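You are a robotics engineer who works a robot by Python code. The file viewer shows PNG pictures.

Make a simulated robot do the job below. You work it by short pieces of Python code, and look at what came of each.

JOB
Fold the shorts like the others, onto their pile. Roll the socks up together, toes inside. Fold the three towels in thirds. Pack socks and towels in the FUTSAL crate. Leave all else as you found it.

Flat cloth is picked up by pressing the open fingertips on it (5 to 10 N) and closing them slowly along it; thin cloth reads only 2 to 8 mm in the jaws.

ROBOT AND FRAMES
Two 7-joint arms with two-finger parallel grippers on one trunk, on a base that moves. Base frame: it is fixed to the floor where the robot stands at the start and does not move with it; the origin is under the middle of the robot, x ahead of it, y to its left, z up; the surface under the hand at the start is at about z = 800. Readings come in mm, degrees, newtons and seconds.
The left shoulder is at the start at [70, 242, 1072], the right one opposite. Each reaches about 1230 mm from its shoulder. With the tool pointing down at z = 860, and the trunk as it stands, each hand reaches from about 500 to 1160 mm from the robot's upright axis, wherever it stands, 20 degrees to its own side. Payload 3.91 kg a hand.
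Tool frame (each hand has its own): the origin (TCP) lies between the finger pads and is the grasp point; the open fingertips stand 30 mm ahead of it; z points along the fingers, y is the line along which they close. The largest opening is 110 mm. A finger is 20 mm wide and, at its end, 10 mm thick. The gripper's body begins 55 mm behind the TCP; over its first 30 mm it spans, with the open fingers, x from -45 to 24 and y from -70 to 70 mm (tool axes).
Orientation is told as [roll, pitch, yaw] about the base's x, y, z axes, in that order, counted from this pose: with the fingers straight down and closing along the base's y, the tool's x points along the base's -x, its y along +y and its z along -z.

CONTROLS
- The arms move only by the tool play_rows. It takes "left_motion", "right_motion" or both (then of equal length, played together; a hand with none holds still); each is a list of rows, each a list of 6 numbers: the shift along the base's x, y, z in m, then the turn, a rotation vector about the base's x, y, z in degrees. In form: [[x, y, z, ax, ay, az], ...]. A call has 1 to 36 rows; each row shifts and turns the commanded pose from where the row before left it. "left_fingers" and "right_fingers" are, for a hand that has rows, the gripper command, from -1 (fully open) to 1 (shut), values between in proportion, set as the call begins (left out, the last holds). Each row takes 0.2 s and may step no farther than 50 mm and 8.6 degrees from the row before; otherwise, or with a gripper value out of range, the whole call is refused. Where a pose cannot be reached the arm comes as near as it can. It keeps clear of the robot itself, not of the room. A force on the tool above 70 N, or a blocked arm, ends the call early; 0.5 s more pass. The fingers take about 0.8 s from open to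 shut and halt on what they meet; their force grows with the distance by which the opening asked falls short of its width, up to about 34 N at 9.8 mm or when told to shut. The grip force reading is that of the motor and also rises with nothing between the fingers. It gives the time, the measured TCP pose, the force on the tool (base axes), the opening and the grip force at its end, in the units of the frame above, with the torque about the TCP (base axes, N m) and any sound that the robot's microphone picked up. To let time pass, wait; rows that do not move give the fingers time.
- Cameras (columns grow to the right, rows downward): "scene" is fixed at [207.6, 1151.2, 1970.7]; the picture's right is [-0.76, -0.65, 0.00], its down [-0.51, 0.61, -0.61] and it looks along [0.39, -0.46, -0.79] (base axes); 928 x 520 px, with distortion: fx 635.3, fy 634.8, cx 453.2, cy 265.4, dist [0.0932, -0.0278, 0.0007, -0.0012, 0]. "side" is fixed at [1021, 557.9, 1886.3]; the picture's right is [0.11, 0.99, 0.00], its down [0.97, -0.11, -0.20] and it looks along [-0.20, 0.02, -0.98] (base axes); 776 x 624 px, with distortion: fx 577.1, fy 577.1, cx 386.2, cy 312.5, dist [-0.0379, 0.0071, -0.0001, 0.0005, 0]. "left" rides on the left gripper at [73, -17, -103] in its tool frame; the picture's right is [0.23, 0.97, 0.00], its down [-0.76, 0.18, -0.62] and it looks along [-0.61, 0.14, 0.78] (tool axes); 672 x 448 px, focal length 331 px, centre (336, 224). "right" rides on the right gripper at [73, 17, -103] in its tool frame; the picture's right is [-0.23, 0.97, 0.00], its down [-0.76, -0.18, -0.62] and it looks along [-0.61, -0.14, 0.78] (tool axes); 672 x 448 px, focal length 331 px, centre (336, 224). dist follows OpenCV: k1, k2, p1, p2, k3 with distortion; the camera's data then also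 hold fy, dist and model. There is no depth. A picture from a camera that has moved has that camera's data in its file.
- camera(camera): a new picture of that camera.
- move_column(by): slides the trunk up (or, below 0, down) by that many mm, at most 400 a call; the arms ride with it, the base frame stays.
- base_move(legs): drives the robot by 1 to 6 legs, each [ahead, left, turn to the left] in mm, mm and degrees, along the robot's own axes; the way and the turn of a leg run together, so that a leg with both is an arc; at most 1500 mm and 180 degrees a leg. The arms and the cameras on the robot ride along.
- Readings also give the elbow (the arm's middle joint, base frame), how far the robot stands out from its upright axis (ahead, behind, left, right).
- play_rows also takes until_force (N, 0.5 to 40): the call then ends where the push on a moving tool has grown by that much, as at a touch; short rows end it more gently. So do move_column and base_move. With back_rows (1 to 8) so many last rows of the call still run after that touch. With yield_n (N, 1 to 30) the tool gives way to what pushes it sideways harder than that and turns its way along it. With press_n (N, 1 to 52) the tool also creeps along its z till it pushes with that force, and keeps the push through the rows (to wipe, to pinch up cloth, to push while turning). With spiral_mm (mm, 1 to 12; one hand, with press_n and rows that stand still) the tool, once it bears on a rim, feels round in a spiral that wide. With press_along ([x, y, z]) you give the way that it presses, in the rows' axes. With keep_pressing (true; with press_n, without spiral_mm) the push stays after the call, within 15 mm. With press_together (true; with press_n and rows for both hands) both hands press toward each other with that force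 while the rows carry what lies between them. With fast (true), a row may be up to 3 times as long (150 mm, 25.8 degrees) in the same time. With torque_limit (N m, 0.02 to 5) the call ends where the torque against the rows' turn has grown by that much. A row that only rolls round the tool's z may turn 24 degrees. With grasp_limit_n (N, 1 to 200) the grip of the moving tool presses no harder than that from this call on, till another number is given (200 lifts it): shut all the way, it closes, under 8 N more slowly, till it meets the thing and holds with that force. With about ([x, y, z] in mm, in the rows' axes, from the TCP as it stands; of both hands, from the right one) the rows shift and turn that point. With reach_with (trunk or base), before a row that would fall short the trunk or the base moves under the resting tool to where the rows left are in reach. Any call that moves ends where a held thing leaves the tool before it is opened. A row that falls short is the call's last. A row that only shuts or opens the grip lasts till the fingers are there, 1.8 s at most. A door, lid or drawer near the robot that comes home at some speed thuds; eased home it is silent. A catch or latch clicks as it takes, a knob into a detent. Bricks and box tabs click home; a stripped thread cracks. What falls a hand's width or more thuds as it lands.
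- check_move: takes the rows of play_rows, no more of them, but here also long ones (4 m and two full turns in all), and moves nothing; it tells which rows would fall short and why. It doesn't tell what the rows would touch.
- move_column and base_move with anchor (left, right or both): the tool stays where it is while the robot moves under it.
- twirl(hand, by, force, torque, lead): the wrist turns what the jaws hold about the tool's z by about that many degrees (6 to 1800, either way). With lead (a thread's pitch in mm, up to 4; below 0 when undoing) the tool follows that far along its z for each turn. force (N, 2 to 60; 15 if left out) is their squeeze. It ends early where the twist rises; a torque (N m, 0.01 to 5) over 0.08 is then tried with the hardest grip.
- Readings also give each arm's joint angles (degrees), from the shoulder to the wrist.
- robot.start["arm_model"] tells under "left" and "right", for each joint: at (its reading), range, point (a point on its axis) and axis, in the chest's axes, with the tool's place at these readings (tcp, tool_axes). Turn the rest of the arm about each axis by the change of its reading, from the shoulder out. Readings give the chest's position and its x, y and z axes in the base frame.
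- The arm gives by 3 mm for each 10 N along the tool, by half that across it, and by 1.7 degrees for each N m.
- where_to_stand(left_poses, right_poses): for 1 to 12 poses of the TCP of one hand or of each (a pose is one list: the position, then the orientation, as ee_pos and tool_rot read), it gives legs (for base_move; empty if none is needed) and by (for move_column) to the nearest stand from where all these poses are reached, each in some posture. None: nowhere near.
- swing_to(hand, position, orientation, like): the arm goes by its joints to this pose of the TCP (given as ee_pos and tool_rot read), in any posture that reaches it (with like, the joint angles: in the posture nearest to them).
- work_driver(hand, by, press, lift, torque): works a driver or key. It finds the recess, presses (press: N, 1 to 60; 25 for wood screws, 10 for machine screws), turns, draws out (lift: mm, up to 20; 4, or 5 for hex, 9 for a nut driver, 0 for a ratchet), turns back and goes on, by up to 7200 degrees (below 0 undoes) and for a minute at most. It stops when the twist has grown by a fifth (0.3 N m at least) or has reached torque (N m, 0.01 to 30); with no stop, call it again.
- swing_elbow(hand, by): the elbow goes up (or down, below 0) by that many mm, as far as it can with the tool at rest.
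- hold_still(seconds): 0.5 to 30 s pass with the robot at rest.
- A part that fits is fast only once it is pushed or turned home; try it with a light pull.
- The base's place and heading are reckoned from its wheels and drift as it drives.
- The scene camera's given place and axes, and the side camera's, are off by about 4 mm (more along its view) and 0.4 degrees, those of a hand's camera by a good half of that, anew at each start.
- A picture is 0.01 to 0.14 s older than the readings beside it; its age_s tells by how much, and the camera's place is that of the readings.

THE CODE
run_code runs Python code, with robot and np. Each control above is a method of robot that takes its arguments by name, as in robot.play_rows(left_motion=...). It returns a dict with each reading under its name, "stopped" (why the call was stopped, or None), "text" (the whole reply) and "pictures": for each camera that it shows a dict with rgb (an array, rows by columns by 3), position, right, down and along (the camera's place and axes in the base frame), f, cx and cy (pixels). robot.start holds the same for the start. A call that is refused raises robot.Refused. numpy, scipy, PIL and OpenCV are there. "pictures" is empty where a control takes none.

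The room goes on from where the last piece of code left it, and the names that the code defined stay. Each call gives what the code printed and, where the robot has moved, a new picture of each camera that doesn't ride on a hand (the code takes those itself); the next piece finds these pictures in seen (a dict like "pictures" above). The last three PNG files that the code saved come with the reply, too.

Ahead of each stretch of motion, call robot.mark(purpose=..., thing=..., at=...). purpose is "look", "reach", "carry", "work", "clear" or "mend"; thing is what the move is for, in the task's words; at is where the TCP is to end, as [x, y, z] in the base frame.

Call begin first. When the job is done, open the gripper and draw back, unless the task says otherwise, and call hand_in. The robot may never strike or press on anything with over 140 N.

Request:
begin()

```text
The code runs in /workdir/runs/start0.
clock: 0.0
left_ee_pos: [428.4, 619.9, 1001.3]
left_tool_rot: [-0.1, 0.1, 0.0]
left_ft_force: [0.0, 0.0, 0.0]
left_ft_torque: [0.0, 0.0, 0.0]
left_finger_gap: 109.9
left_gripper_force: 0.1
left_joint angles: [-58.5, 74.9, 80.3, 127.6, 96.5, -111.2, 24.4]
left_elbow: [-16.0, 774.0, 1011.0]
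right_ee_pos: [739.8, 8.1, 1059.8]
right_tool_rot: [-0.1, 0.1, 0.0]
right_ft_force: [0.0, 0.0, 0.0]
right_ft_torque: [0.0, 0.0, 0.0]
right_finger_gap: 109.9
right_gripper_force: 0.1
right_joint angles: [103.6, 27.5, -87.6, 99.5, -76.8, 96.3, -107.0]
right_elbow: [552.0, -459.0, 1191.0]
trunk travel left (down, up): [-517.0, 423.0]
robot x, y, heading: [0.6, -0.5, -0.3]
stands out: [790.0, 270.0, 860.0, 530.0]
chest position: [7.4, 3.9, 1071.2]
chest axes: [[1.0, -0.0002, -0.0069], [0.0002, 1.0, -0.0037], [0.0069, 0.0037, 1.0]]
at 0 s; pictures: scene, side
```

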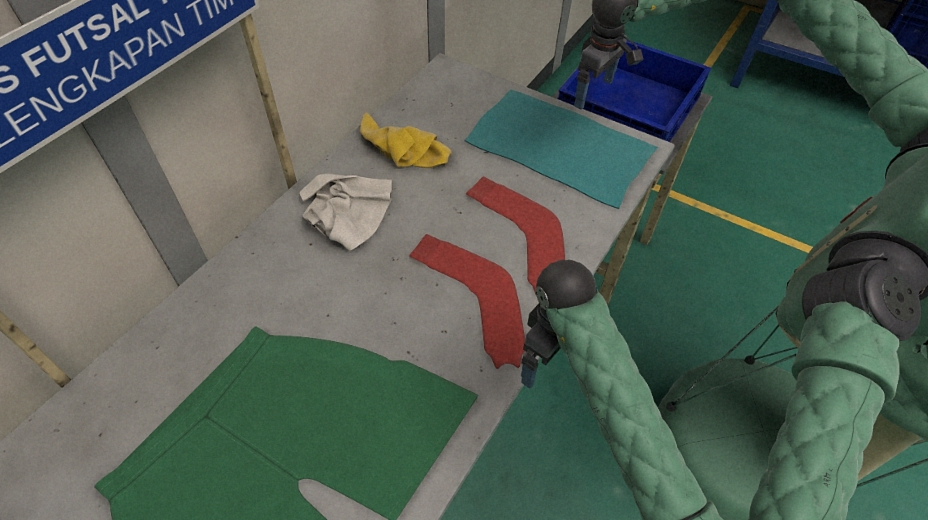

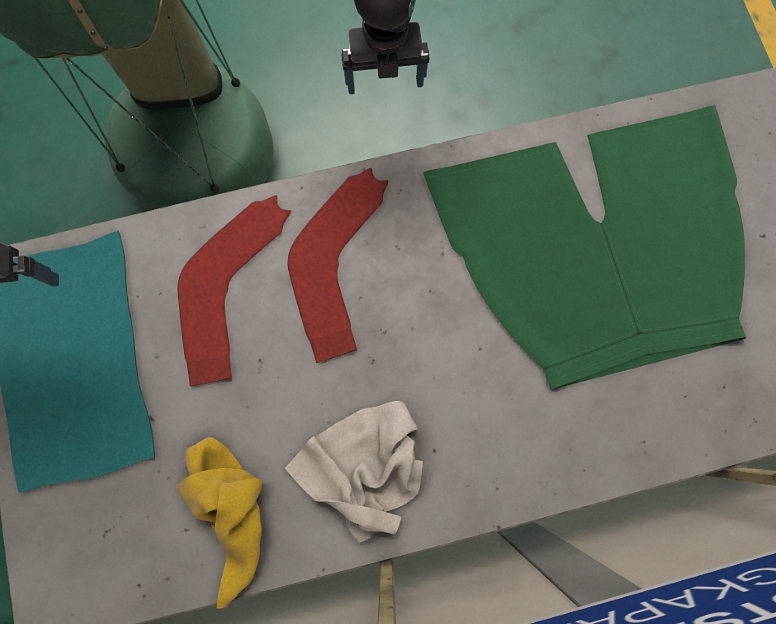

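```python
from PIL import Image
import cv2, json
print(robot.start.keys())
print(robot.start['text'])
print(robot.start['arm_model'])
P={}
for c in ['scene','side','left','right']:
    r=robot.camera(camera=c)
    p=r['pictures'][c]
    P[c]=p
    print(c,{k:v for k,v in p.items() if k!='rgb'})
Image.fromarray(P['left']['rgb']).save('l.png')
Image.fromarray(P['right']['rgb']).save('r.png')
Image.fromarray(P['scene']['rgb']).resize((1856,1040),Image.LANCZOS).save('s.png')
```

```text
dict_keys(['stopped', 'text', 'clock', 'left_ee_pos', 'left_tool_rot', 'left_ft_force', 'left_ft_torque', 'left_finger_gap', 'left_gripper_force', 'left_joint angles', 'left_elbow', 'right_ee_pos', 'right_tool_rot', 'right_ft_force', 'right_ft_torque', 'right_finger_gap', 'right_gripper_force', 'right_joint angles', 'right_elbow', 'trunk travel left (down, up)', 'robot x, y, heading', 'stands out', 'chest position', 'chest axes', 'pictures', 'arm_model'])
clock: 0.0
left_ee_pos: [428.4, 619.9, 1001.3]
left_tool_rot: [-0.1, 0.1, 0.0]
left_ft_force: [0.0, 0.0, 0.0]
left_ft_torque: [0.0, 0.0, 0.0]
left_finger_gap: 109.9
left_gripper_force: 0.1
left_joint angles: [-58.5, 74.9, 80.3, 127.6, 96.5, -111.2, 24.4]
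left_elbow: [-16.0, 774.0, 1011.0]
right_ee_pos: [739.8, 8.1, 1059.8]
right_tool_rot: [-0.1, 0.1, 0.0]
right_ft_force: [0.0, 0.0, 0.0]
right_ft_torque: [0.0, 0.0, 0.0]
right_finger_gap: 109.9
right_gripper_force: 0.1
right_joint angles: [103.6, 27.5, -87.6, 99.5, -76.8, 96.3, -107.0]
right_elbow: [552.0, -459.0, 1191.0]
trunk travel left (down, up): [-517.0, 423.0]
robot x, y, heading: [0.6, -0.5, -0.3]
stands out: [790.0, 270.0, 860.0, 530.0]
chest position: [7.4, 3.9, 1071.2]
chest axes: [[1.0, -0.0002, -0.0069], [0.0002, 1.0, -0.0037], [0.0069, 0.0037, 1.0]]
{'left': {'at': [-58.45, 74.9, 80.32, 127.58, 96.48, -111.17, 24.37], 'range': [[-66.0, 170.0], [-23.0, 147.0], [-147.0, 147.0], [2.0, 144.0], [-164.0, 164.0], [-115.0, 115.0], [-172.0, 172.0]], 'point': [[62.6, 151.9, 1.7], [62.6, 238.6, 2.0], [26.7, 395.3, -19.7], [-23.7, 770.5, -57.1], [125.1, 742.9, 6.0], [412.1, 611.7, 131.1], [412.7, 611.9, 76.1]], 'axis': [[0.0, -1.0, -0.0037], [0.5291, 0.0031, -0.8486], [0.221, -0.966, 0.1343], [0.3838, -0.0404, -0.9225], [-0.8454, 0.3866, -0.3687], [-0.4125, -0.9109, -0.0095], [-0.0113, -0.0053, 0.9999]], 'slides': [False, False, False, False, False, False, False], 'tcp': [414.2, 612.7, -58.9], 'tool_axes': [[-0.9999, -0.0001, -0.0113], [-0.0001, 1.0, 0.0053], [0.0113, 0.0053, -0.9999]]}, 'right': {'at': [103.65, 27.47, -87.59, 99.5, -76.8, 96.26, -106.99], 'range': [[-66.0, 170.0], [-23.0, 147.0], [-147.0, 147.0], [2.0, 144.0], [-164.0, 164.0], [-115.0, 115.0], [-172.0, 172.0]], 'point': [[62.6, -159.8, 0.6], [62.6, -246.4, 0.3], [202.2, -321.4, 34.9], [544.3, -463.4, 121.6], [624.6, -323.2, 149.3], [722.7, -0.7, 189.5], [723.4, -0.4, 134.5]], 'axis': [[0.0, -1.0, -0.0037], [0.2427, 0.0036, -0.9701], [0.8607, -0.4621, 0.2136], [-0.2613, -0.0408, 0.9644], [0.2889, 0.95, 0.1185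], [-0.9563, 0.2921, -0.01], [0.0123, 0.0062, -0.9999]], 'slides': [False, False, False, False, False, False, False], 'tcp': [725.0, 0.5, -0.5], 'tool_axes': [[-0.9999, 0.0, -0.0123], [-0.0001, 1.0, 0.0062], [0.0123, 0.0062, -0.9999]]}}
scene {'position': array([ 207.6, 1151.2, 1970.7]), 'right': array([-0.7642, -0.645 ,  0.    ]), 'down': array([-0.5123,  0.607 , -0.6075]), 'along': array([ 0.3919, -0.4643, -0.7943]), 'f': 635.3, 'cx': 453.2, 'cy': 265.4, 'fy': 634.8, 'dist': array([ 0.0932, -0.0278,  0.0007, -0.0012,  0.    ]), 'model': 'radial', 'age_s': 0.037}
side {'position': array([1021. ,  557.9, 1886.3]), 'right': array([0.1092, 0.994 , 0.    ]), 'down': array([ 0.9743, -0.107 , -0.1981]), 'along': array([-0.1969,  0.0216, -0.9802]), 'f': 577.1, 'cx': 386.2, 'cy': 312.5, 'fy': 577.1, 'dist': array([-0.0379,  0.0071, -0.0001,  0.0005,  0.    ]), 'model': 'radial', 'age_s': 0.018}
left {'position': array([ 355.5,  603.7, 1104.2]), 'right': array([-2.265e-01,  9.740e-01, -3.000e-04]), 'down': array([0.7634, 0.1777, 0.621 ]), 'along': array([ 0.6049,  0.1404, -0.7838]), 'f': 331.0, 'cx': 336.0, 'cy': 224.0, 'age_s': 0.047}
right {'position': array([ 666.7,   26.5, 1162.2]), 'right': array([ 2.281e-01,  9.736e-01, -5.000e-04]), 'down': array([ 0.7624, -0.1782,  0.6221]), 'along': array([ 0.6056, -0.1423, -0.7829]), 'f': 331.0, 'cx': 336.0, 'cy': 224.0, 'age_s': 0.042}
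at 0 s; pictures: l.png, r.png, s.png
```

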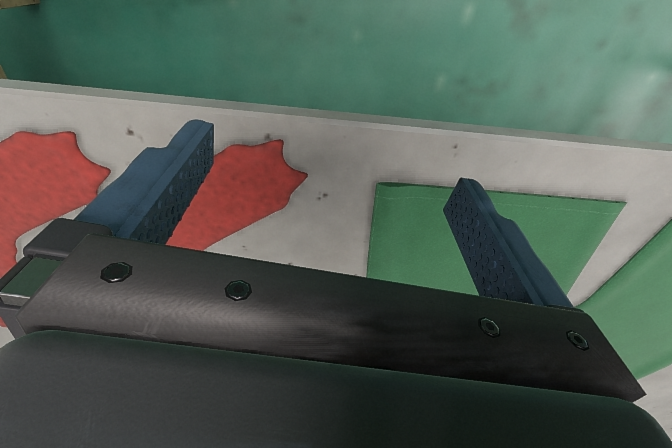

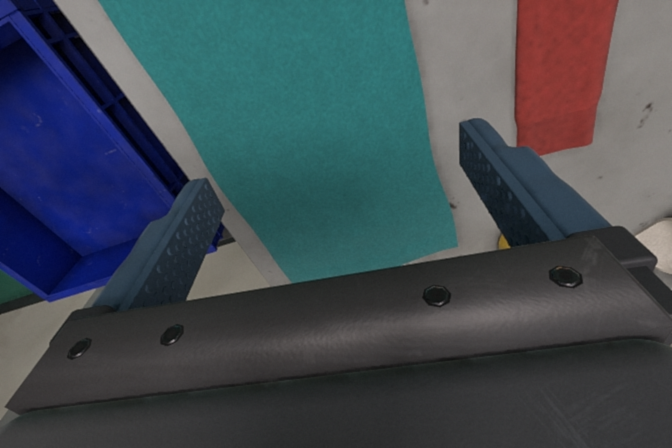

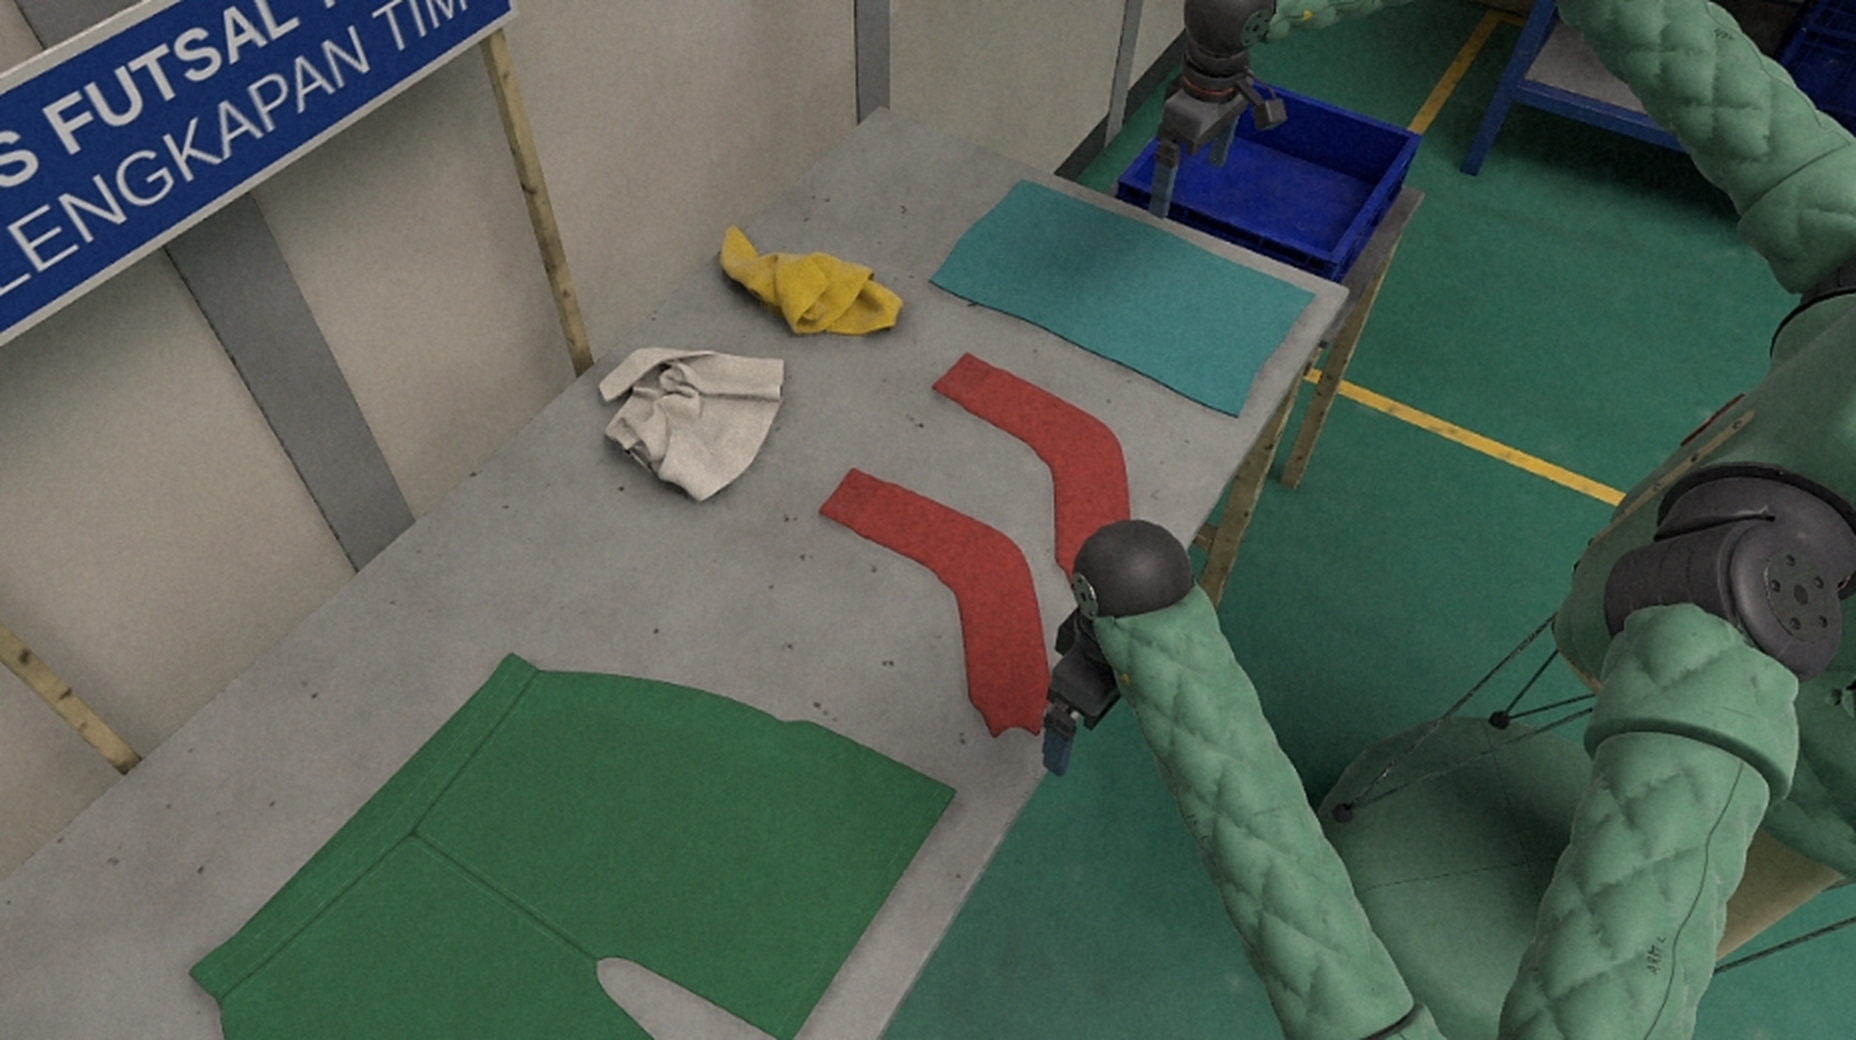

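```python
from scipy.spatial.transform import Rotation as Rot
from PIL import ImageDraw
def Kd(p):
    K=np.array([[p['f'],0,p['cx']],[0,p.get('fy',p['f']),p['cy']],[0,0,1.]])
    return K,np.array(p.get('dist',np.zeros(5)),float)
def Rm(p):
    R=np.array([p['right'],p['down'],p['along']],float)
    u,s,vt=np.linalg.svd(R); return u@vt
def proj(p,X):
    X=np.asarray(X,float).reshape(-1,3)
    K,d=Kd(p)
    c=(X-p['position'])@Rm(p).T
    z=np.where(c[:,2]>1,c[:,2],np.nan)
    x=c[:,0]/z;y=c[:,1]/z;r2=x*x+y*y
    rad=1+d[0]*r2+d[1]*r2*r2+d[4]*r2**3
    xd=x*rad+2*d[2]*x*y+d[3]*(r2+2*x*x); yd=y*rad+d[2]*(r2+2*y*y)+2*d[3]*x*y
    bad=r2>2.0
    uv=np.stack([K[0,0]*xd+K[0,2],K[1,1]*yd+K[1,2]],1)
    uv[bad]=np.nan
    return uv
def ray(p,uv):
    K,d=Kd(p)
    n=cv2.undistortPoints(np.asarray(uv,float).reshape(-1,1,2),K,d).reshape(-1,2)
    v=np.c_[n,np.ones(len(n))]@Rm(p)
    return v/np.linalg.norm(v,axis=1,keepdims=True)
def unproj(p,uv,z=800):
    v=ray(p,uv); t=(z-p['position'][2])/v[:,2]
    return p['position']+v*t[:,None]
def tri(pairs):
    A=np.zeros((3,3));b=np.zeros(3)
    for p,uv in pairs:
        v=ray(p,uv)[0];M=np.eye(3)-np.outer(v,v);A+=M;b+=M@p['position']
    X=np.linalg.solve(A,b)
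    res=[np.linalg.norm(np.cross(ray(p,uv)[0],X-p['position'])) for p,uv in pairs]
    return X,res
def topdown(p,x0,x1,y0,y1,z=800,s=1.0,grid=100,gain=1.0):
    # picture: up = +x, left = +y
    xs=np.arange(x1,x0,-1/s); ys=np.arange(y1,y0,-1/s)
    X,Y=np.meshgrid(xs,ys,indexing='ij')
    uv=proj(p,np.stack([X.ravel(),Y.ravel(),np.full(X.size,z)],1))
    uv=np.nan_to_num(uv,nan=-10).astype(np.float32).reshape(X.shape+(2,))
    im=cv2.remap(p['rgb'],uv[...,0],uv[...,1],cv2.INTER_CUBIC)
    im=np.clip(im.astype(float)*gain,0,255).astype(np.uint8)
    im=Image.fromarray(im)
    if grid:
        d=ImageDraw.Draw(im,'RGBA')
        for x in np.arange(np.ceil(x0/grid)*grid,x1,grid):
            d.line([(0,(x1-x)*s),(im.width,(x1-x)*s)],fill=(255,255,255,60)); d.text((2,(x1-x)*s),str(int(x)),fill=(255,255,0,255))
        for y in np.arange(np.ceil(y0/grid)*grid,y1,grid):
            d.line([((y1-y)*s,0),((y1-y)*s,im.height)],fill=(255,255,255,60)); d.text(((y1-y)*s+2,2),str(int(y)),fill=(255,255,0,255))
    return im
topdown(P['side'],300,1500,-400,1500,s=0.9,gain=1.2).save('a.png')
topdown(P['scene'],300,1500,-700,1500,s=0.8,gain=1.2).save('b.png')
for name,a,b in [('shorts hem',(424,171),(478,395)),('waist',(555,390),(256,326.5)),('teal',(119,231),(620,207)),('teal2',(154,458),(465,141)),('sock',(356,350),(410,256)),('sock',(190,386),(484,177)),('waist2',(745,339),(95,487))]:
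    print(name,tri([(P['side'],a),(P['scene'],b)]))
```

```text
shorts hem (array([530.34044702, 689.51449393, 818.08100209]), [np.float64(2.3662693763867004), np.float64(2.366269376386657)])
waist (array([985.01548531, 871.9425744 , 825.39921942]), [np.float64(1.1121488565168063), np.float64(1.1121488565167617)])
teal (array([583.39818382,  73.6706057 , 811.94201521]), [np.float64(1.609705987951552), np.float64(1.6097059879516171)])
teal2 (array([1027.7050031 ,  130.66787088,  811.16300894]), [np.float64(0.3505749357088288), np.float64(0.350574935708792)])
sock (array([871.3331021 , 518.39051154, 815.05849806]), [np.float64(0.9974276592602367), np.float64(0.9974276592601035)])
sock (array([904.01608425, 203.00383763, 810.38621958]), [np.float64(0.2541567728118255), np.float64(0.25415677281193005)])
waist2 (array([ 934.15277018, 1252.95734258,  822.62579515]), [np.float64(4.037316323128635), np.float64(4.0373163231287945)])
at 0 s; pictures: a.png, b.png
```

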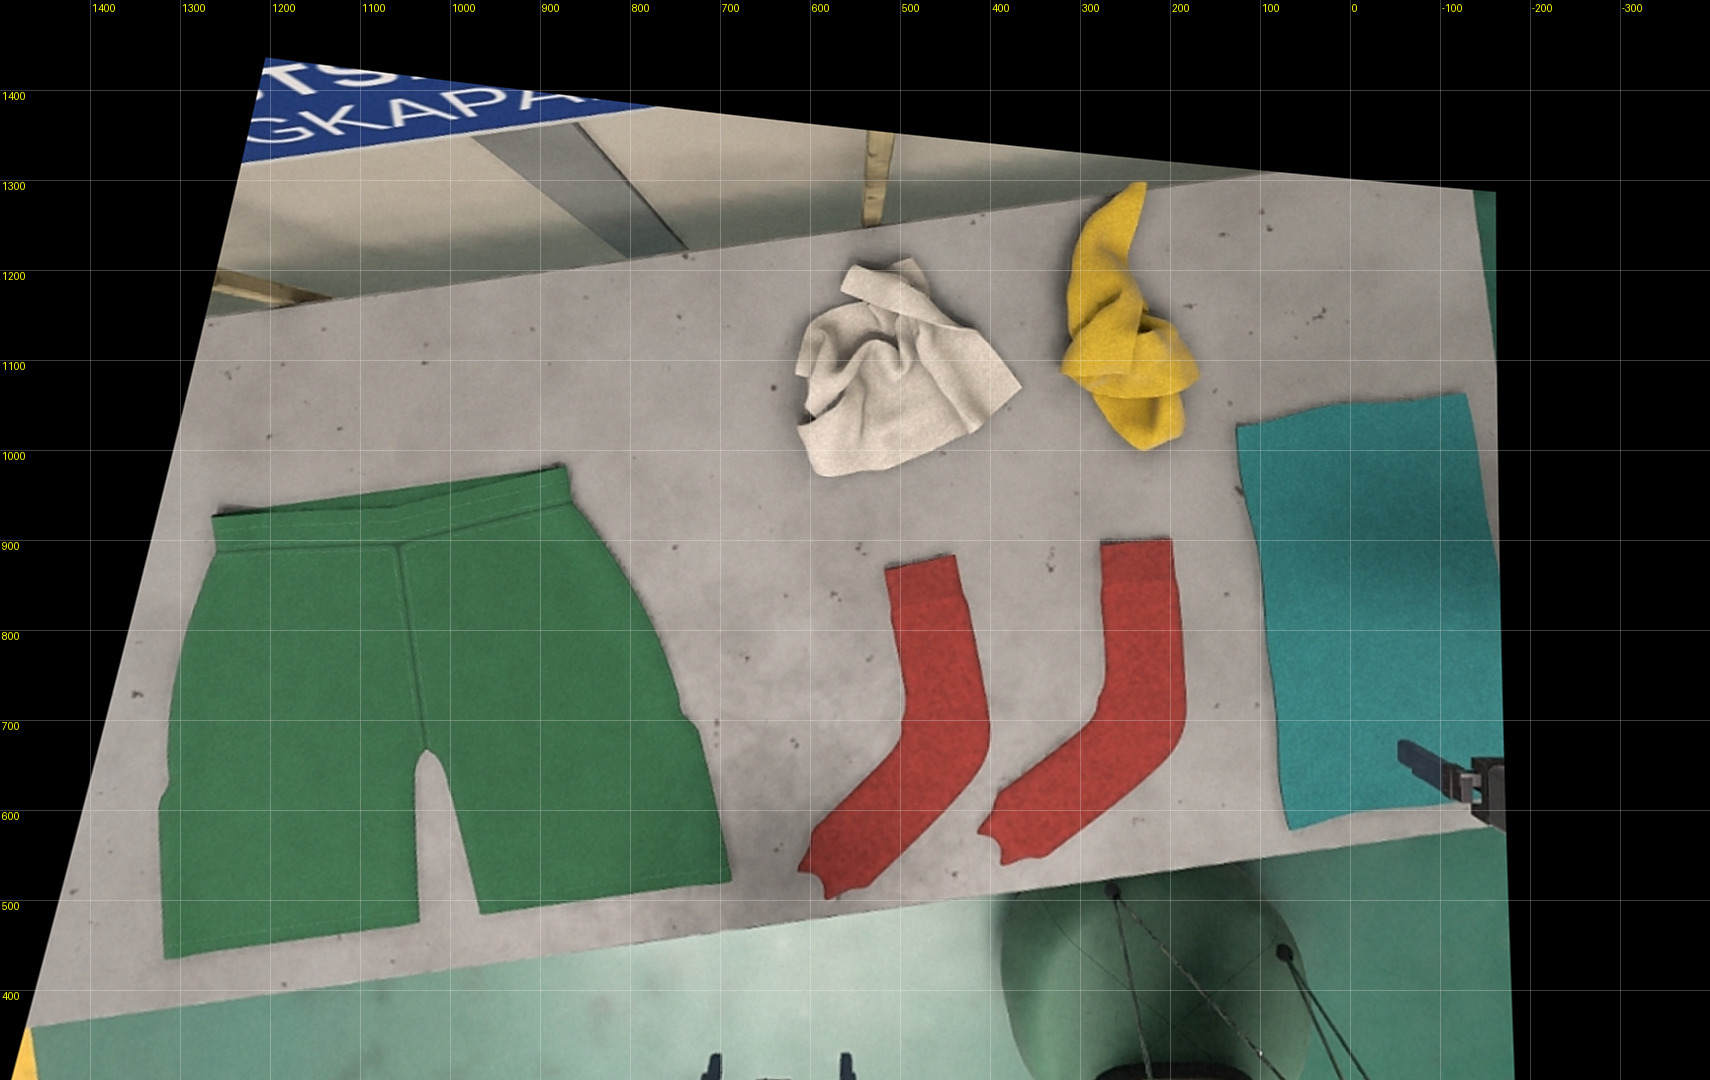

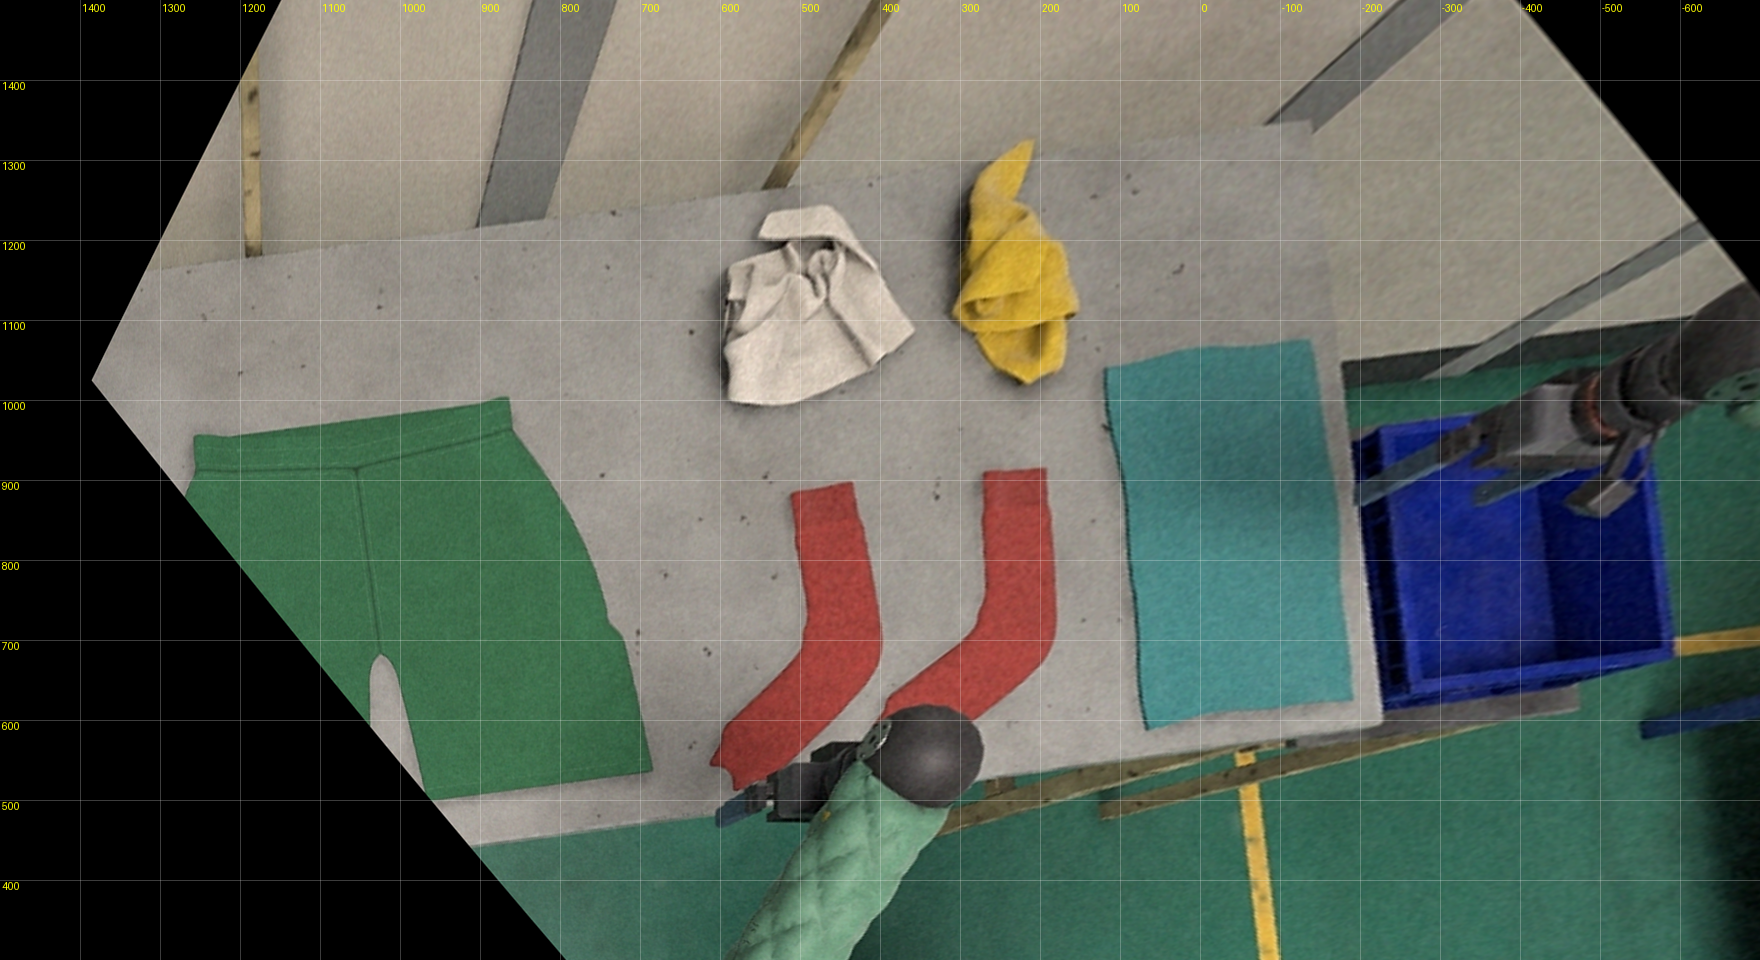

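```python
def avg(cam,n=6):
    ps=[robot.camera(camera=cam)['pictures'][cam] for i in range(n)]
    p=dict(ps[-1]); p['rgb']=np.mean([q['rgb'] for q in ps],0).round().astype(np.uint8); return p
S0=avg('side',8); C0=avg('scene',8); L0=avg('left',4); R0=avg('right',4)
def crop(p,x0,y0,x1,y1,k=4,gain=1.0,gamma=1.0):
    a=p['rgb'][y0:y1,x0:x1].astype(float)/255
    a=np.clip((a*gain)**gamma,0,1)*255
    return Image.fromarray(a.astype(np.uint8)).resize((int((x1-x0)*k),int((y1-y0)*k)),Image.LANCZOS)
crop(C0,540,0,928,200,4,1.5,0.7).save('a.png')
topdown(S0,-800,600,-800,2400,z=0,s=0.4,grid=200).save('b.png')
crop(S0,160,380,440,620,5,1.1).save('c.png')
print(robot.hold_still.__doc__)
print([m for m in dir(robot) if not m.startswith('_')])
```

```text
None
['Refused', 'start']
at 0 s; pictures: a.png, b.png, c.png
```

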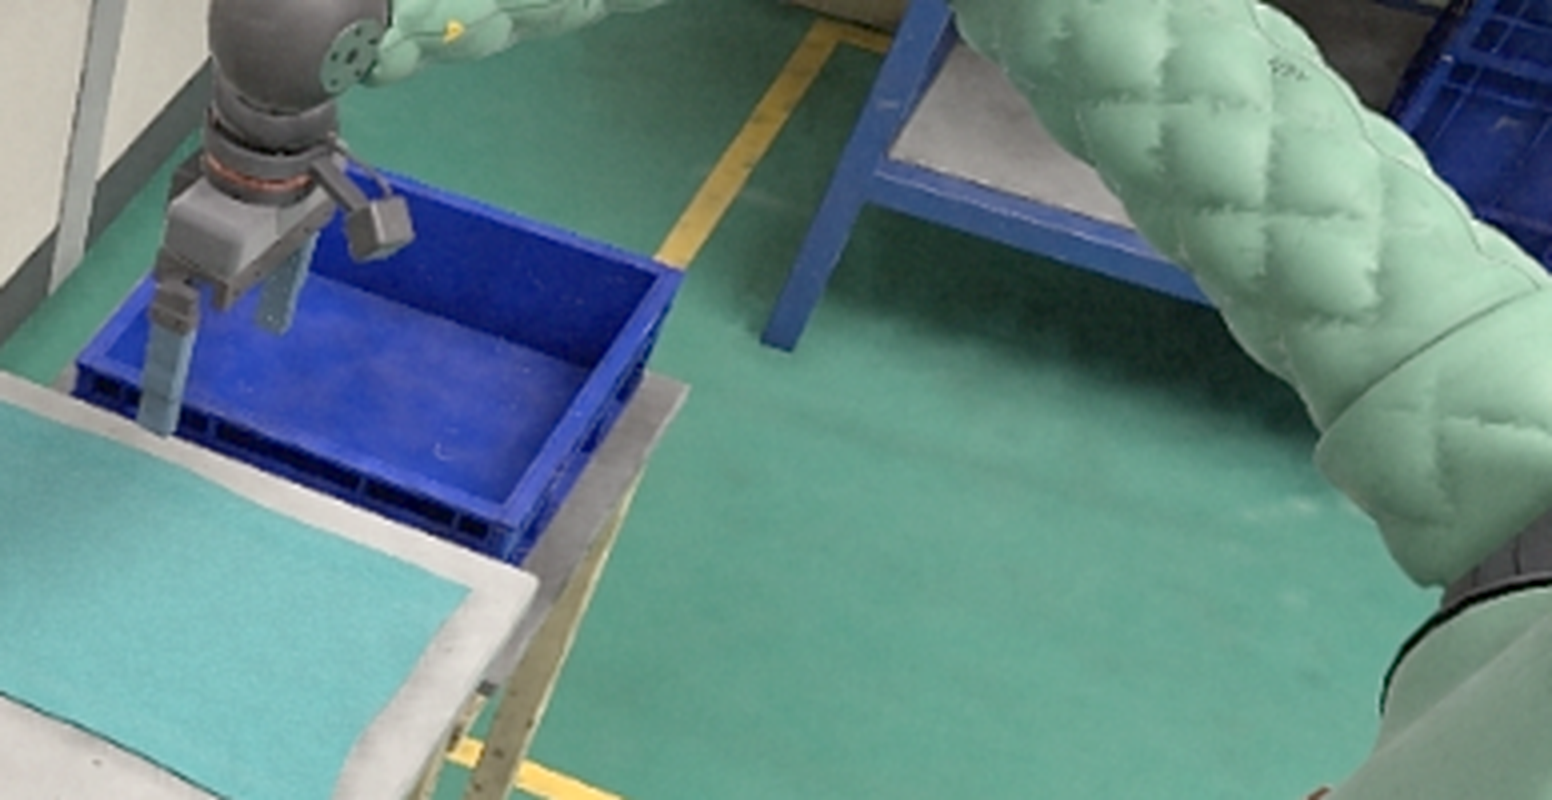

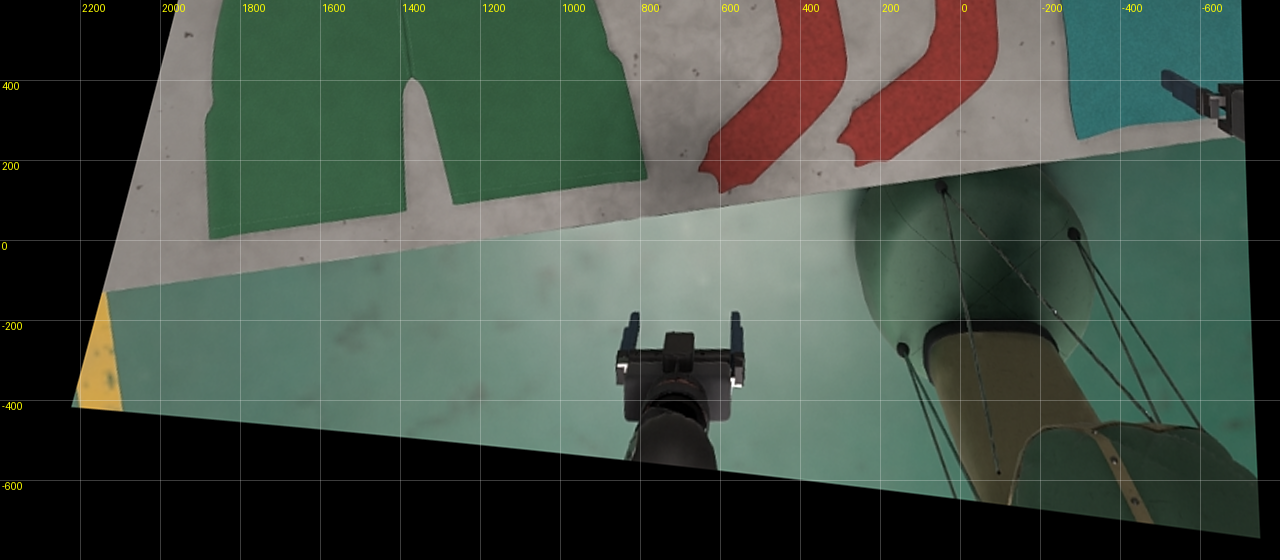

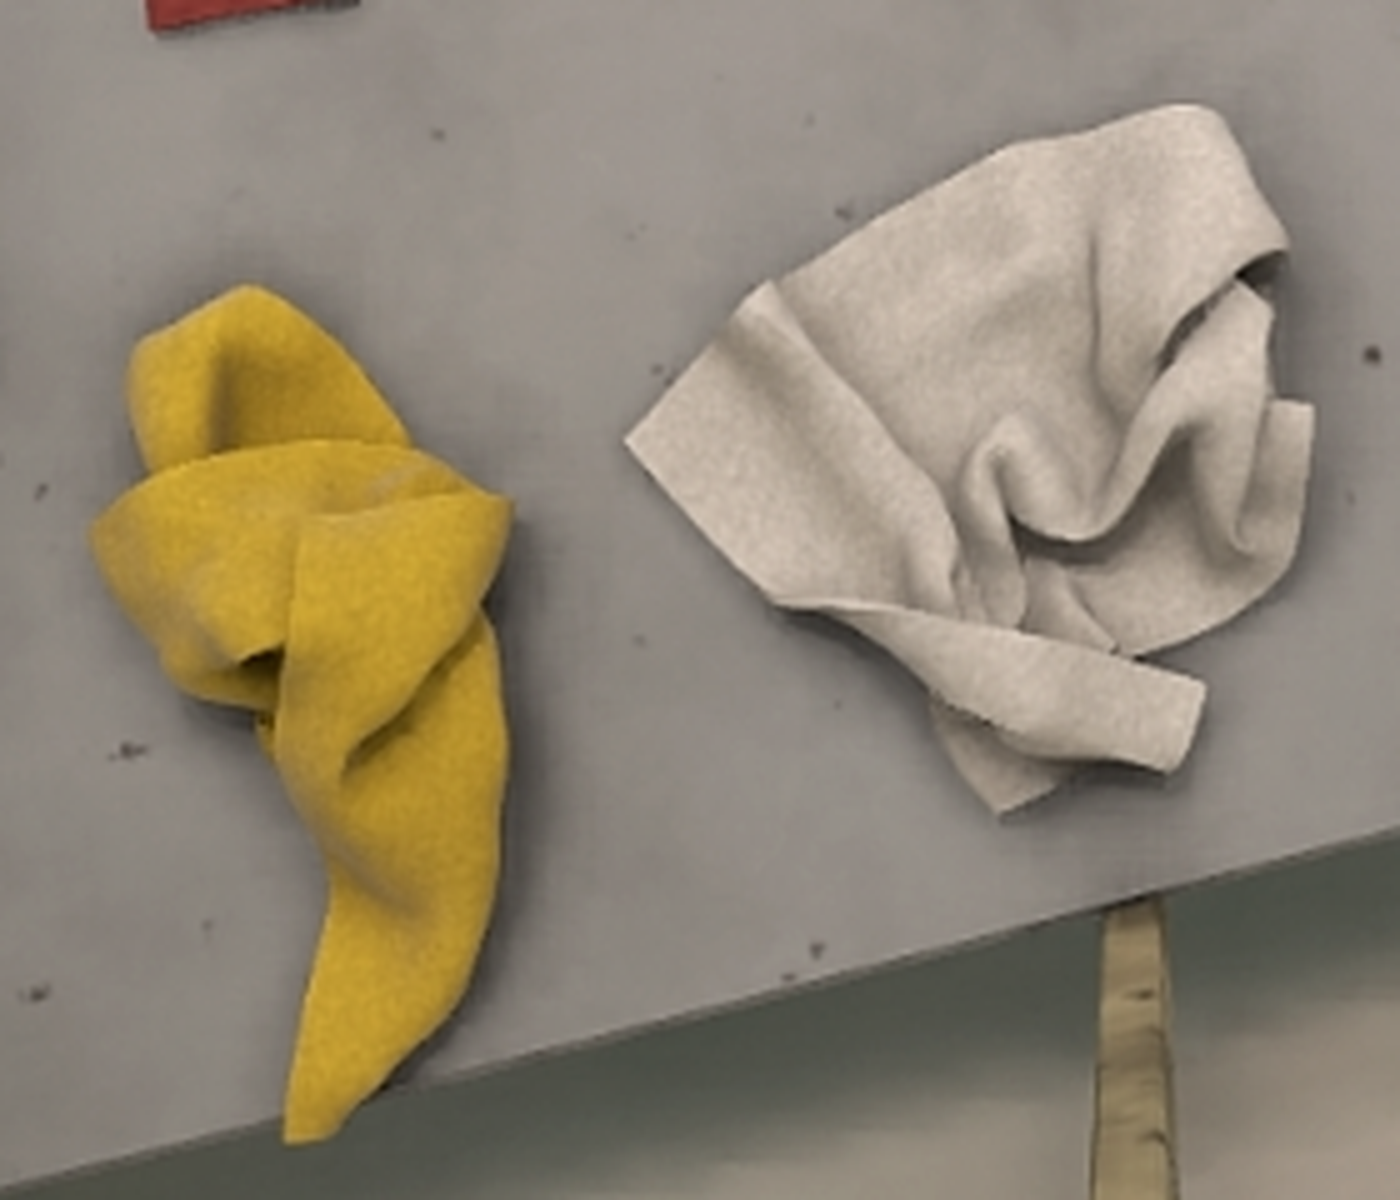

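```python
from scipy import ndimage as ndi
from scipy.optimize import least_squares
def specks(p,sig=1.0,thr=0.05):
    a=p['rgb'].astype(float); g=a.mean(2)
    bg=ndi.median_filter(g,size=int(12*sig+3))
    d=ndi.gaussian_filter((bg-g)/np.maximum(bg,1),sig*0.8)
    sm=ndi.uniform_filter(a,(7,7,1))
    sat=(sm.max(2)-sm.min(2))/np.maximum(sm.mean(2),1)
    ok=ndi.binary_erosion((sat<0.16)&(bg>70),iterations=int(5*sig))
    pk=(d==ndi.maximum_filter(d,int(6*sig+1)))&(d>thr)&ok
    out=[]
    r=int(round(2.5*sig))
    for v,u in zip(*np.nonzero(pk)):
        if v<r or u<r or v>=g.shape[0]-r or u>=g.shape[1]-r: continue
        w=np.clip(d[v-r:v+r+1,u-r:u+r+1]-0.4*d[v,u],0,None)
        vv,uu=np.mgrid[v-r:v+r+1,u-r:u+r+1]
        out.append(((w*uu).sum()/w.sum(),(w*vv).sum()/w.sum(),d[v,u]))
    return np.array(out)
sp={}
for n,p,sg in [('S',S0,1.0),('C',C0,1.0),('L',L0,1.5),('R',R0,1.5)]:
    s=specks(p,sg,0.04); W=unproj(p,s[:,:2],808)
    m=(W[:,0]>565-0.137*W[:,1])&(W[:,0]<1310-0.137*W[:,1])&(W[:,1]>-200)
    sp[n]=(s[m],W[m]); print(n,m.sum())
for n in 'CLR':
    print(n)
    for i,w in enumerate(sp[n][1]):
        d=np.linalg.norm(sp['S'][1]-w,axis=1); j=d.argmin()
        if d[j]<20: print(i,j,w[:2].round(),(w-sp['S'][1][j])[:2].round(1),round(sp[n][0][i,2],2),round(sp['S'][0][j,2],2))
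```

```text
S 131
C 74
L 8
R 6
C
0 129 [1272.   98.] [ 8.8 -4.1] 0.11 0.24
1 128 [1253.   89.] [ 9.3 -4.8] 0.14 0.32
2 122 [1156.   34.] [ 8.6 -4. ] 0.17 0.28
3 127 [1248.  140.] [ 9.2 -5.1] 0.14 0.26
4 116 [1136.  111.] [ 6.1 -2.6] 0.05 0.12
5 100 [1058.  134.] [ 6.3 -2.4] 0.1 0.18
7 114 [1150.  364.] [ 9.8 -2.5] 0.06 0.07
11 57 [845. 141.] [3.5 0.6] 0.12 0.2
12 111 [1131.  390.] [13.9 -8.1] 0.05 0.15
15 96 [1055.  383.] [ 5.5 -0.9] 0.17 0.16
16 75 [959. 306.] [ 6.3 -0.6] 0.1 0.11
17 51 [722. 109.] [2.7 2.1] 0.09 0.15
18 96 [1045.  399.] [-4.1 15.4] 0.18 0.16
19 85 [1005.  374.] [ 7.7 -1. ] 0.05 0.04
20 50 [721. 153.] [2.9 2. ] 0.12 0.17
21 89 [1028.  416.] [7.6 1.1] 0.13 0.1
22 87 [1016.  441.] [5.3 4.1] 0.14 0.08
23 58 [875. 335.] [5.5 0.7] 0.26 0.3
24 83 [1007.  453.] [ 9.3 -0.8] 0.16 0.18
28 38 [611. 148.] [2.3 3.4] 0.07 0.08
30 82 [999. 478.] [4.6 8.1] 0.18 0.11
33 37 [615. 195.] [2.8 3. ] 0.06 0.09
34 77 [986. 514.] [5.4 9.6] 0.17 0.12
35 107 [1148.  691.] [11.1 -0.1] 0.07 0.08
36 93 [1079.  640.] [10.1 -0.5] 0.33 0.37
39 35 [595. 244.] [2.3 2.6] 0.12 0.11
40 109 [1160.  744.] [12.4 -0.9] 0.17 0.21
41 109 [1143.  744.] [-4.6 -0.8] 0.04 0.21
43 59 [900. 548.] [7.5 1. ] 0.24 0.26
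44 112 [1182.  847.] [13.3 -0. ] 0.09 0.1
45 105 [1161.  834.] [13.2 -1.7] 0.04 0.05
46 64 [946. 657.] [8.8 0.9] 0.04 0.06
47 55 [849. 576.] [6.7 1.4] 0.22 0.21
48 60 [920. 644.] [8.2 1.1] 0.05 0.05
49 66 [980. 710.] [9.  1.1] 0.06 0.06
50 52 [776. 537.] [5.8 1.8] 0.18 0.17
51 53 [847. 628.] [7.  1.6] 0.16 0.16
52 99 [1146.  907.] [12.5  0.4] 0.12 0.15
53 69 [1002.  795.] [10.1  1.3] 0.05 0.07
54 92 [1107.  888.] [12.2  0.9] 0.07 0.09
55 56 [902. 750.] [8.5 1.4] 0.26 0.24
56 40 [663. 559.] [1.3 0.8] 0.1 0.07
57 49 [778. 672.] [6.7 2.3] 0.22 0.23
58 41 [681. 619.] [4.9 2.9] 0.27 0.2
59 94 [1130. 1025.] [13.7  1.3] 0.11 0.12
60 94 [1110. 1027.] [-6.4  3.2] 0.23 0.12
61 43 [707. 706.] [6.2 3.1] 0.32 0.24
62 39 [681. 707.] [6.  3.1] 0.12 0.1
63 30 [564. 641.] [5. 4.] 0.25 0.19
64 95 [1148. 1139.] [14.5  2. ] 0.14 0.14
65 68 [1037. 1122.] [12.8  2.3] 0.19 0.21
66 88 [1109. 1184.] [14.4  2.7] 0.13 0.14
67 78 [1067. 1159.] [13.5  2.6] 0.08 0.07
68 62 [ 991. 1108.] [12.4  2.6] 0.06 0.07
69 84 [1106. 1234.] [14.8  3.1] 0.1 0.1
70 84 [1097. 1244.] [ 6.  13.2] 0.18 0.1
71 65 [1028. 1200.] [13.   3.2] 0.28 0.23
72 12 [479. 755.] [5.  4.6] 0.15 0.11
L
0 29 [521. 444.] [-11.8   3.3] 0.4 0.22
1 29 [524. 453.] [-8.5 11.9] 0.07 0.22
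2 12 [465. 747.] [-8.7 -3.4] 0.21 0.11
3 30 [548. 636.] [-11.3  -1.1] 0.28 0.19
4 40 [644. 556.] [-18.1  -2. ] 0.09 0.07
R
0 58 [860. 323.] [ -8.9 -12.1] 0.36 0.3
1 61 [877. 321.] [ -8.9 -12.3] 0.16 0.13
2 75 [943. 294.] [-10.1 -11.8] 0.11 0.11
3 85 [987. 361.] [-10.4 -14. ] 0.04 0.04
4 96 [1032.  385.] [-17.9   1.3] 0.21 0.16
5 96 [1041.  374.] [-9.  -9.9] 0.22 0.16
at 0 s; pictures: none, as the robot has not moved
```

```python
def adj(p,c):
    q=dict(p); R=Rot.from_rotvec(np.radians(c[3:6])).as_matrix()
    q['position']=p['position']+c[:3]
    for k in ('right','down','along'): q[k]=R@p[k]
    return q
obs=[]
def pred_off(w): return np.array([2.3+(w[0]-600)*0.015+(w[1]-200)*0.0045,2.8-(w[0]-600)*0.011+(w[1]-200)*0.005])
for i,w in enumerate(sp['C'][1]):
    d=np.linalg.norm(sp['S'][1][:,:2]+pred_off(w)-w[:2],axis=1); j=d.argmin()
    if d[j]<3.5 and sp['C'][0][i,2]>0.055: obs.append(('C',i,j))
print(len(obs))
obs+=[('L',0,29),('L',2,12),('L',3,30),('R',0,58),('R',1,61),('R',2,75),('R',3,85),('R',5,96)]
PP={'S':S0,'C':C0,'L':L0,'R':R0}; idx={'S':0,'C':1,'L':2,'R':3}
def resid(x,zfix=None):
    z=x[24]; cams={n:adj(PP[n],x[6*i:6*i+6]) for n,i in idx.items()}
    r=[]
    for n,i,j in obs:
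        r+=list((unproj(cams[n],sp[n][0][i,:2],z)-unproj(cams['S'],sp['S'][0][j,:2],z))[0,:2]/0.7)
    for n,i in idx.items():
        s=1 if n in 'SC' else 0.55
        r+=list(x[6*i:6*i+3]/(3.5*s))+list(x[6*i+3:6*i+6]/(0.3*s))
    r.append((z-800)/(10 if zfix is None else 0.01))
    return np.array(r)
x0=np.zeros(25);x0[24]=800
sol=least_squares(resid,x0,loss='soft_l1'); print(sol.x[:24].reshape(4,6).round(2),sol.x[24]); print(np.abs(sol.fun[:2*len(obs)]*0.7).round(1))
CAL={'side':sol.x[0:6],'scene':sol.x[6:12]}
ZT=sol.x[24]
S0c=adj(S0,CAL['side']);C0c=adj(C0,CAL['scene'])
e=unproj(S0c,[(60,233),(300,175.5),(500,130),(770,69)],ZT);print(e)
e2=unproj(S0c,[(140,623),(400,556),(770,456)],ZT);print(e2)
```

```text
44
[[-0.65 -1.21  0.17 -0.13  0.07 -0.2 ]
 [-0.67  2.11 -0.76 -0.24  0.59  0.03]
 [-0.37 -0.97  0.57 -0.06  0.    0.02]
 [ 0.82  0.71 -0.35 -0.02  0.1  -0.03]] 799.3853456249443
[0.6 0.9 0.2 0.1 1.4 0.2 0.1 0.6 0.1 0.2 0.4 0.1 0.5 0.2 0.1 0.1 0.  0.2
 0.1 0.1 0.3 2.  0.  0.2 1.3 0.2 0.3 0.2 0.4 0.2 0.5 0.6 0.1 0.1 0.3 0.9
 0.3 0.4 0.2 0.2 0.1 0.1 0.2 0.  0.3 0.3 0.1 0.1 0.1 0.  0.5 0.3 0.1 0.1
 0.1 0.2 0.  0.1 0.6 0.  0.1 0.2 0.2 0.1 0.  0.2 0.1 0.1 0.3 0.  0.1 0.1
 0.  0.2 0.1 0.  0.1 0.  0.3 0.1 0.2 0.1 0.7 0.3 0.2 0.1 0.  0.1 0.1 0.1
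 0.2 0.1 0.  0.1 0.2 0.  0.1 0.2 0.3 0.  0.3 1.3 1.6 3. ]
[[ 564.81845786  -53.39966324  799.38534562]
 [ 499.30782437  437.20536551  799.38534562]
 [ 445.27290443  855.50606232  799.38534562]
 [ 363.70493809 1457.4618662   799.38534562]]
[[1306.31416433   84.79156448  799.38534562]
 [1243.1987482   553.43146778  799.38534562]
 [1151.4907775  1256.28190975  799.38534562]]
at 0 s; pictures: none, as the robot has not moved
```

```python
TH=np.radians(7.55); O=np.array([557.6,0,0.]); ZT=800.
RT=Rot.from_euler('z',TH).as_matrix()
def T2W(t): return np.asarray(t,float)@RT.T+O
def W2T(w): return (np.asarray(w,float)-O)@RT
# drift: true table coords -> told coords of the robot ; told = T2W(Rd*t + d)
DR={'a':0.0,'d':np.zeros(3)}
def RD(): return Rot.from_euler('z',DR['a'],degrees=True).as_matrix()
def T2B(t): return T2W(np.asarray(t,float)@RD().T+DR['d'])
def B2T(b): return (W2T(b)-DR['d'])@RD()
def RT2B(): return RT@RD()
R0m=np.diag([-1.,1,-1])
def rpy2R(rpy): return Rot.from_euler('xyz',rpy,degrees=True).as_matrix()@R0m
def R2rpy(R): return Rot.from_matrix(R@R0m).as_euler('xyz',degrees=True)
def camT(p,name):
    if name in CAL:
        q=adj(p,CAL[name]); q['position']=W2T(q['position']); M=RT
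    else:
        q=dict(p); q['position']=B2T(p['position']); M=RT2B()
    for k in ('right','down','along'): q[k]=M.T@q[k]
    q['name']=name; q['raw']=p
    return q
def shot(name,n=3): return camT(avg(name,n),name)
ST=dict(robot.start)
def upd(r):
    global ST
    ST={**ST,**{k:v for k,v in r.items() if k not in('pictures',)}}
    return r
def pose(h): return B2T(ST[h+'_ee_pos']), RT2B().T@rpy2R(ST[h+'_tool_rot'])
def basepose():
    b=ST['robot x, y, heading']; t=B2T([b[0],b[1],0]); return np.array([t[0],t[1],b[2]-np.degrees(TH)-DR['a']])
def show(hs=('left','right')):
    print('t',ST['clock'],'stopped',ST['stopped'],'base',basepose().round(1),'chest z',ST['chest position'][2])
    for h in hs:
        p,R=pose(h); print(h,p.round(1),R2rpy(R).round(1),'F',(RT2B().T@np.array(ST[h+'_ft_force'])).round(1),'gap',ST[h+'_finger_gap'],'grip',ST[h+'_gripper_force'],'q',np.round(ST[h+'_joint angles']).astype(int).tolist(),'elb',B2T(ST[h+'_elbow']).round())
S0t=camT(S0,'side'); C0t=camT(C0,'scene')
topdown(S0t,-100,850,-300,1500,s=1.0,gain=1.25).save('a.png')
show()
# sign
print(tri([(S0t,(776,557)),(C0t,(0,173))]))
for uv in [(0,173),(255,8)]:
    v=ray(C0t,uv)[0]; t=(770-C0t['position'][0])/v[0]; print(C0t['position']+t*v)
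for uv in [(776,557),(520,623)]:
    v=ray(S0t,uv)[0]; t=(770-S0t['position'][0])/v[0]; print(S0t['position']+t*v)
```

```text
t 0.0 stopped None base [-552.2   72.7   -7.8] chest z 1071.2
left [ -46.6  631.5 1001.3] [-0.1  0.1 -7.6] F [0. 0. 0.] gap 109.9 grip 0.1 q [-58, 75, 80, 128, 96, -111, 24] elb [-467.  843. 1011.]
right [ 181.7  -15.9 1059.8] [-0.1  0.1 -7.6] F [0. 0. 0.] gap 109.9 grip 0.1 q [104, 28, -88, 100, -77, 96, -107] elb [ -66. -454. 1191.]
(array([ 805.96935786,  918.35070168, 1188.67915729]), [np.float64(29.329995811697398), np.float64(29.329995811697557)])
[ 770.          949.2959773  1244.43460246]
[ 770.          396.88682242 1248.04522659]
[ 770.          869.74270109 1226.0399145 ]
[ 770.          581.02015507 1205.87525573]
at 0 s; pictures: a.png
```

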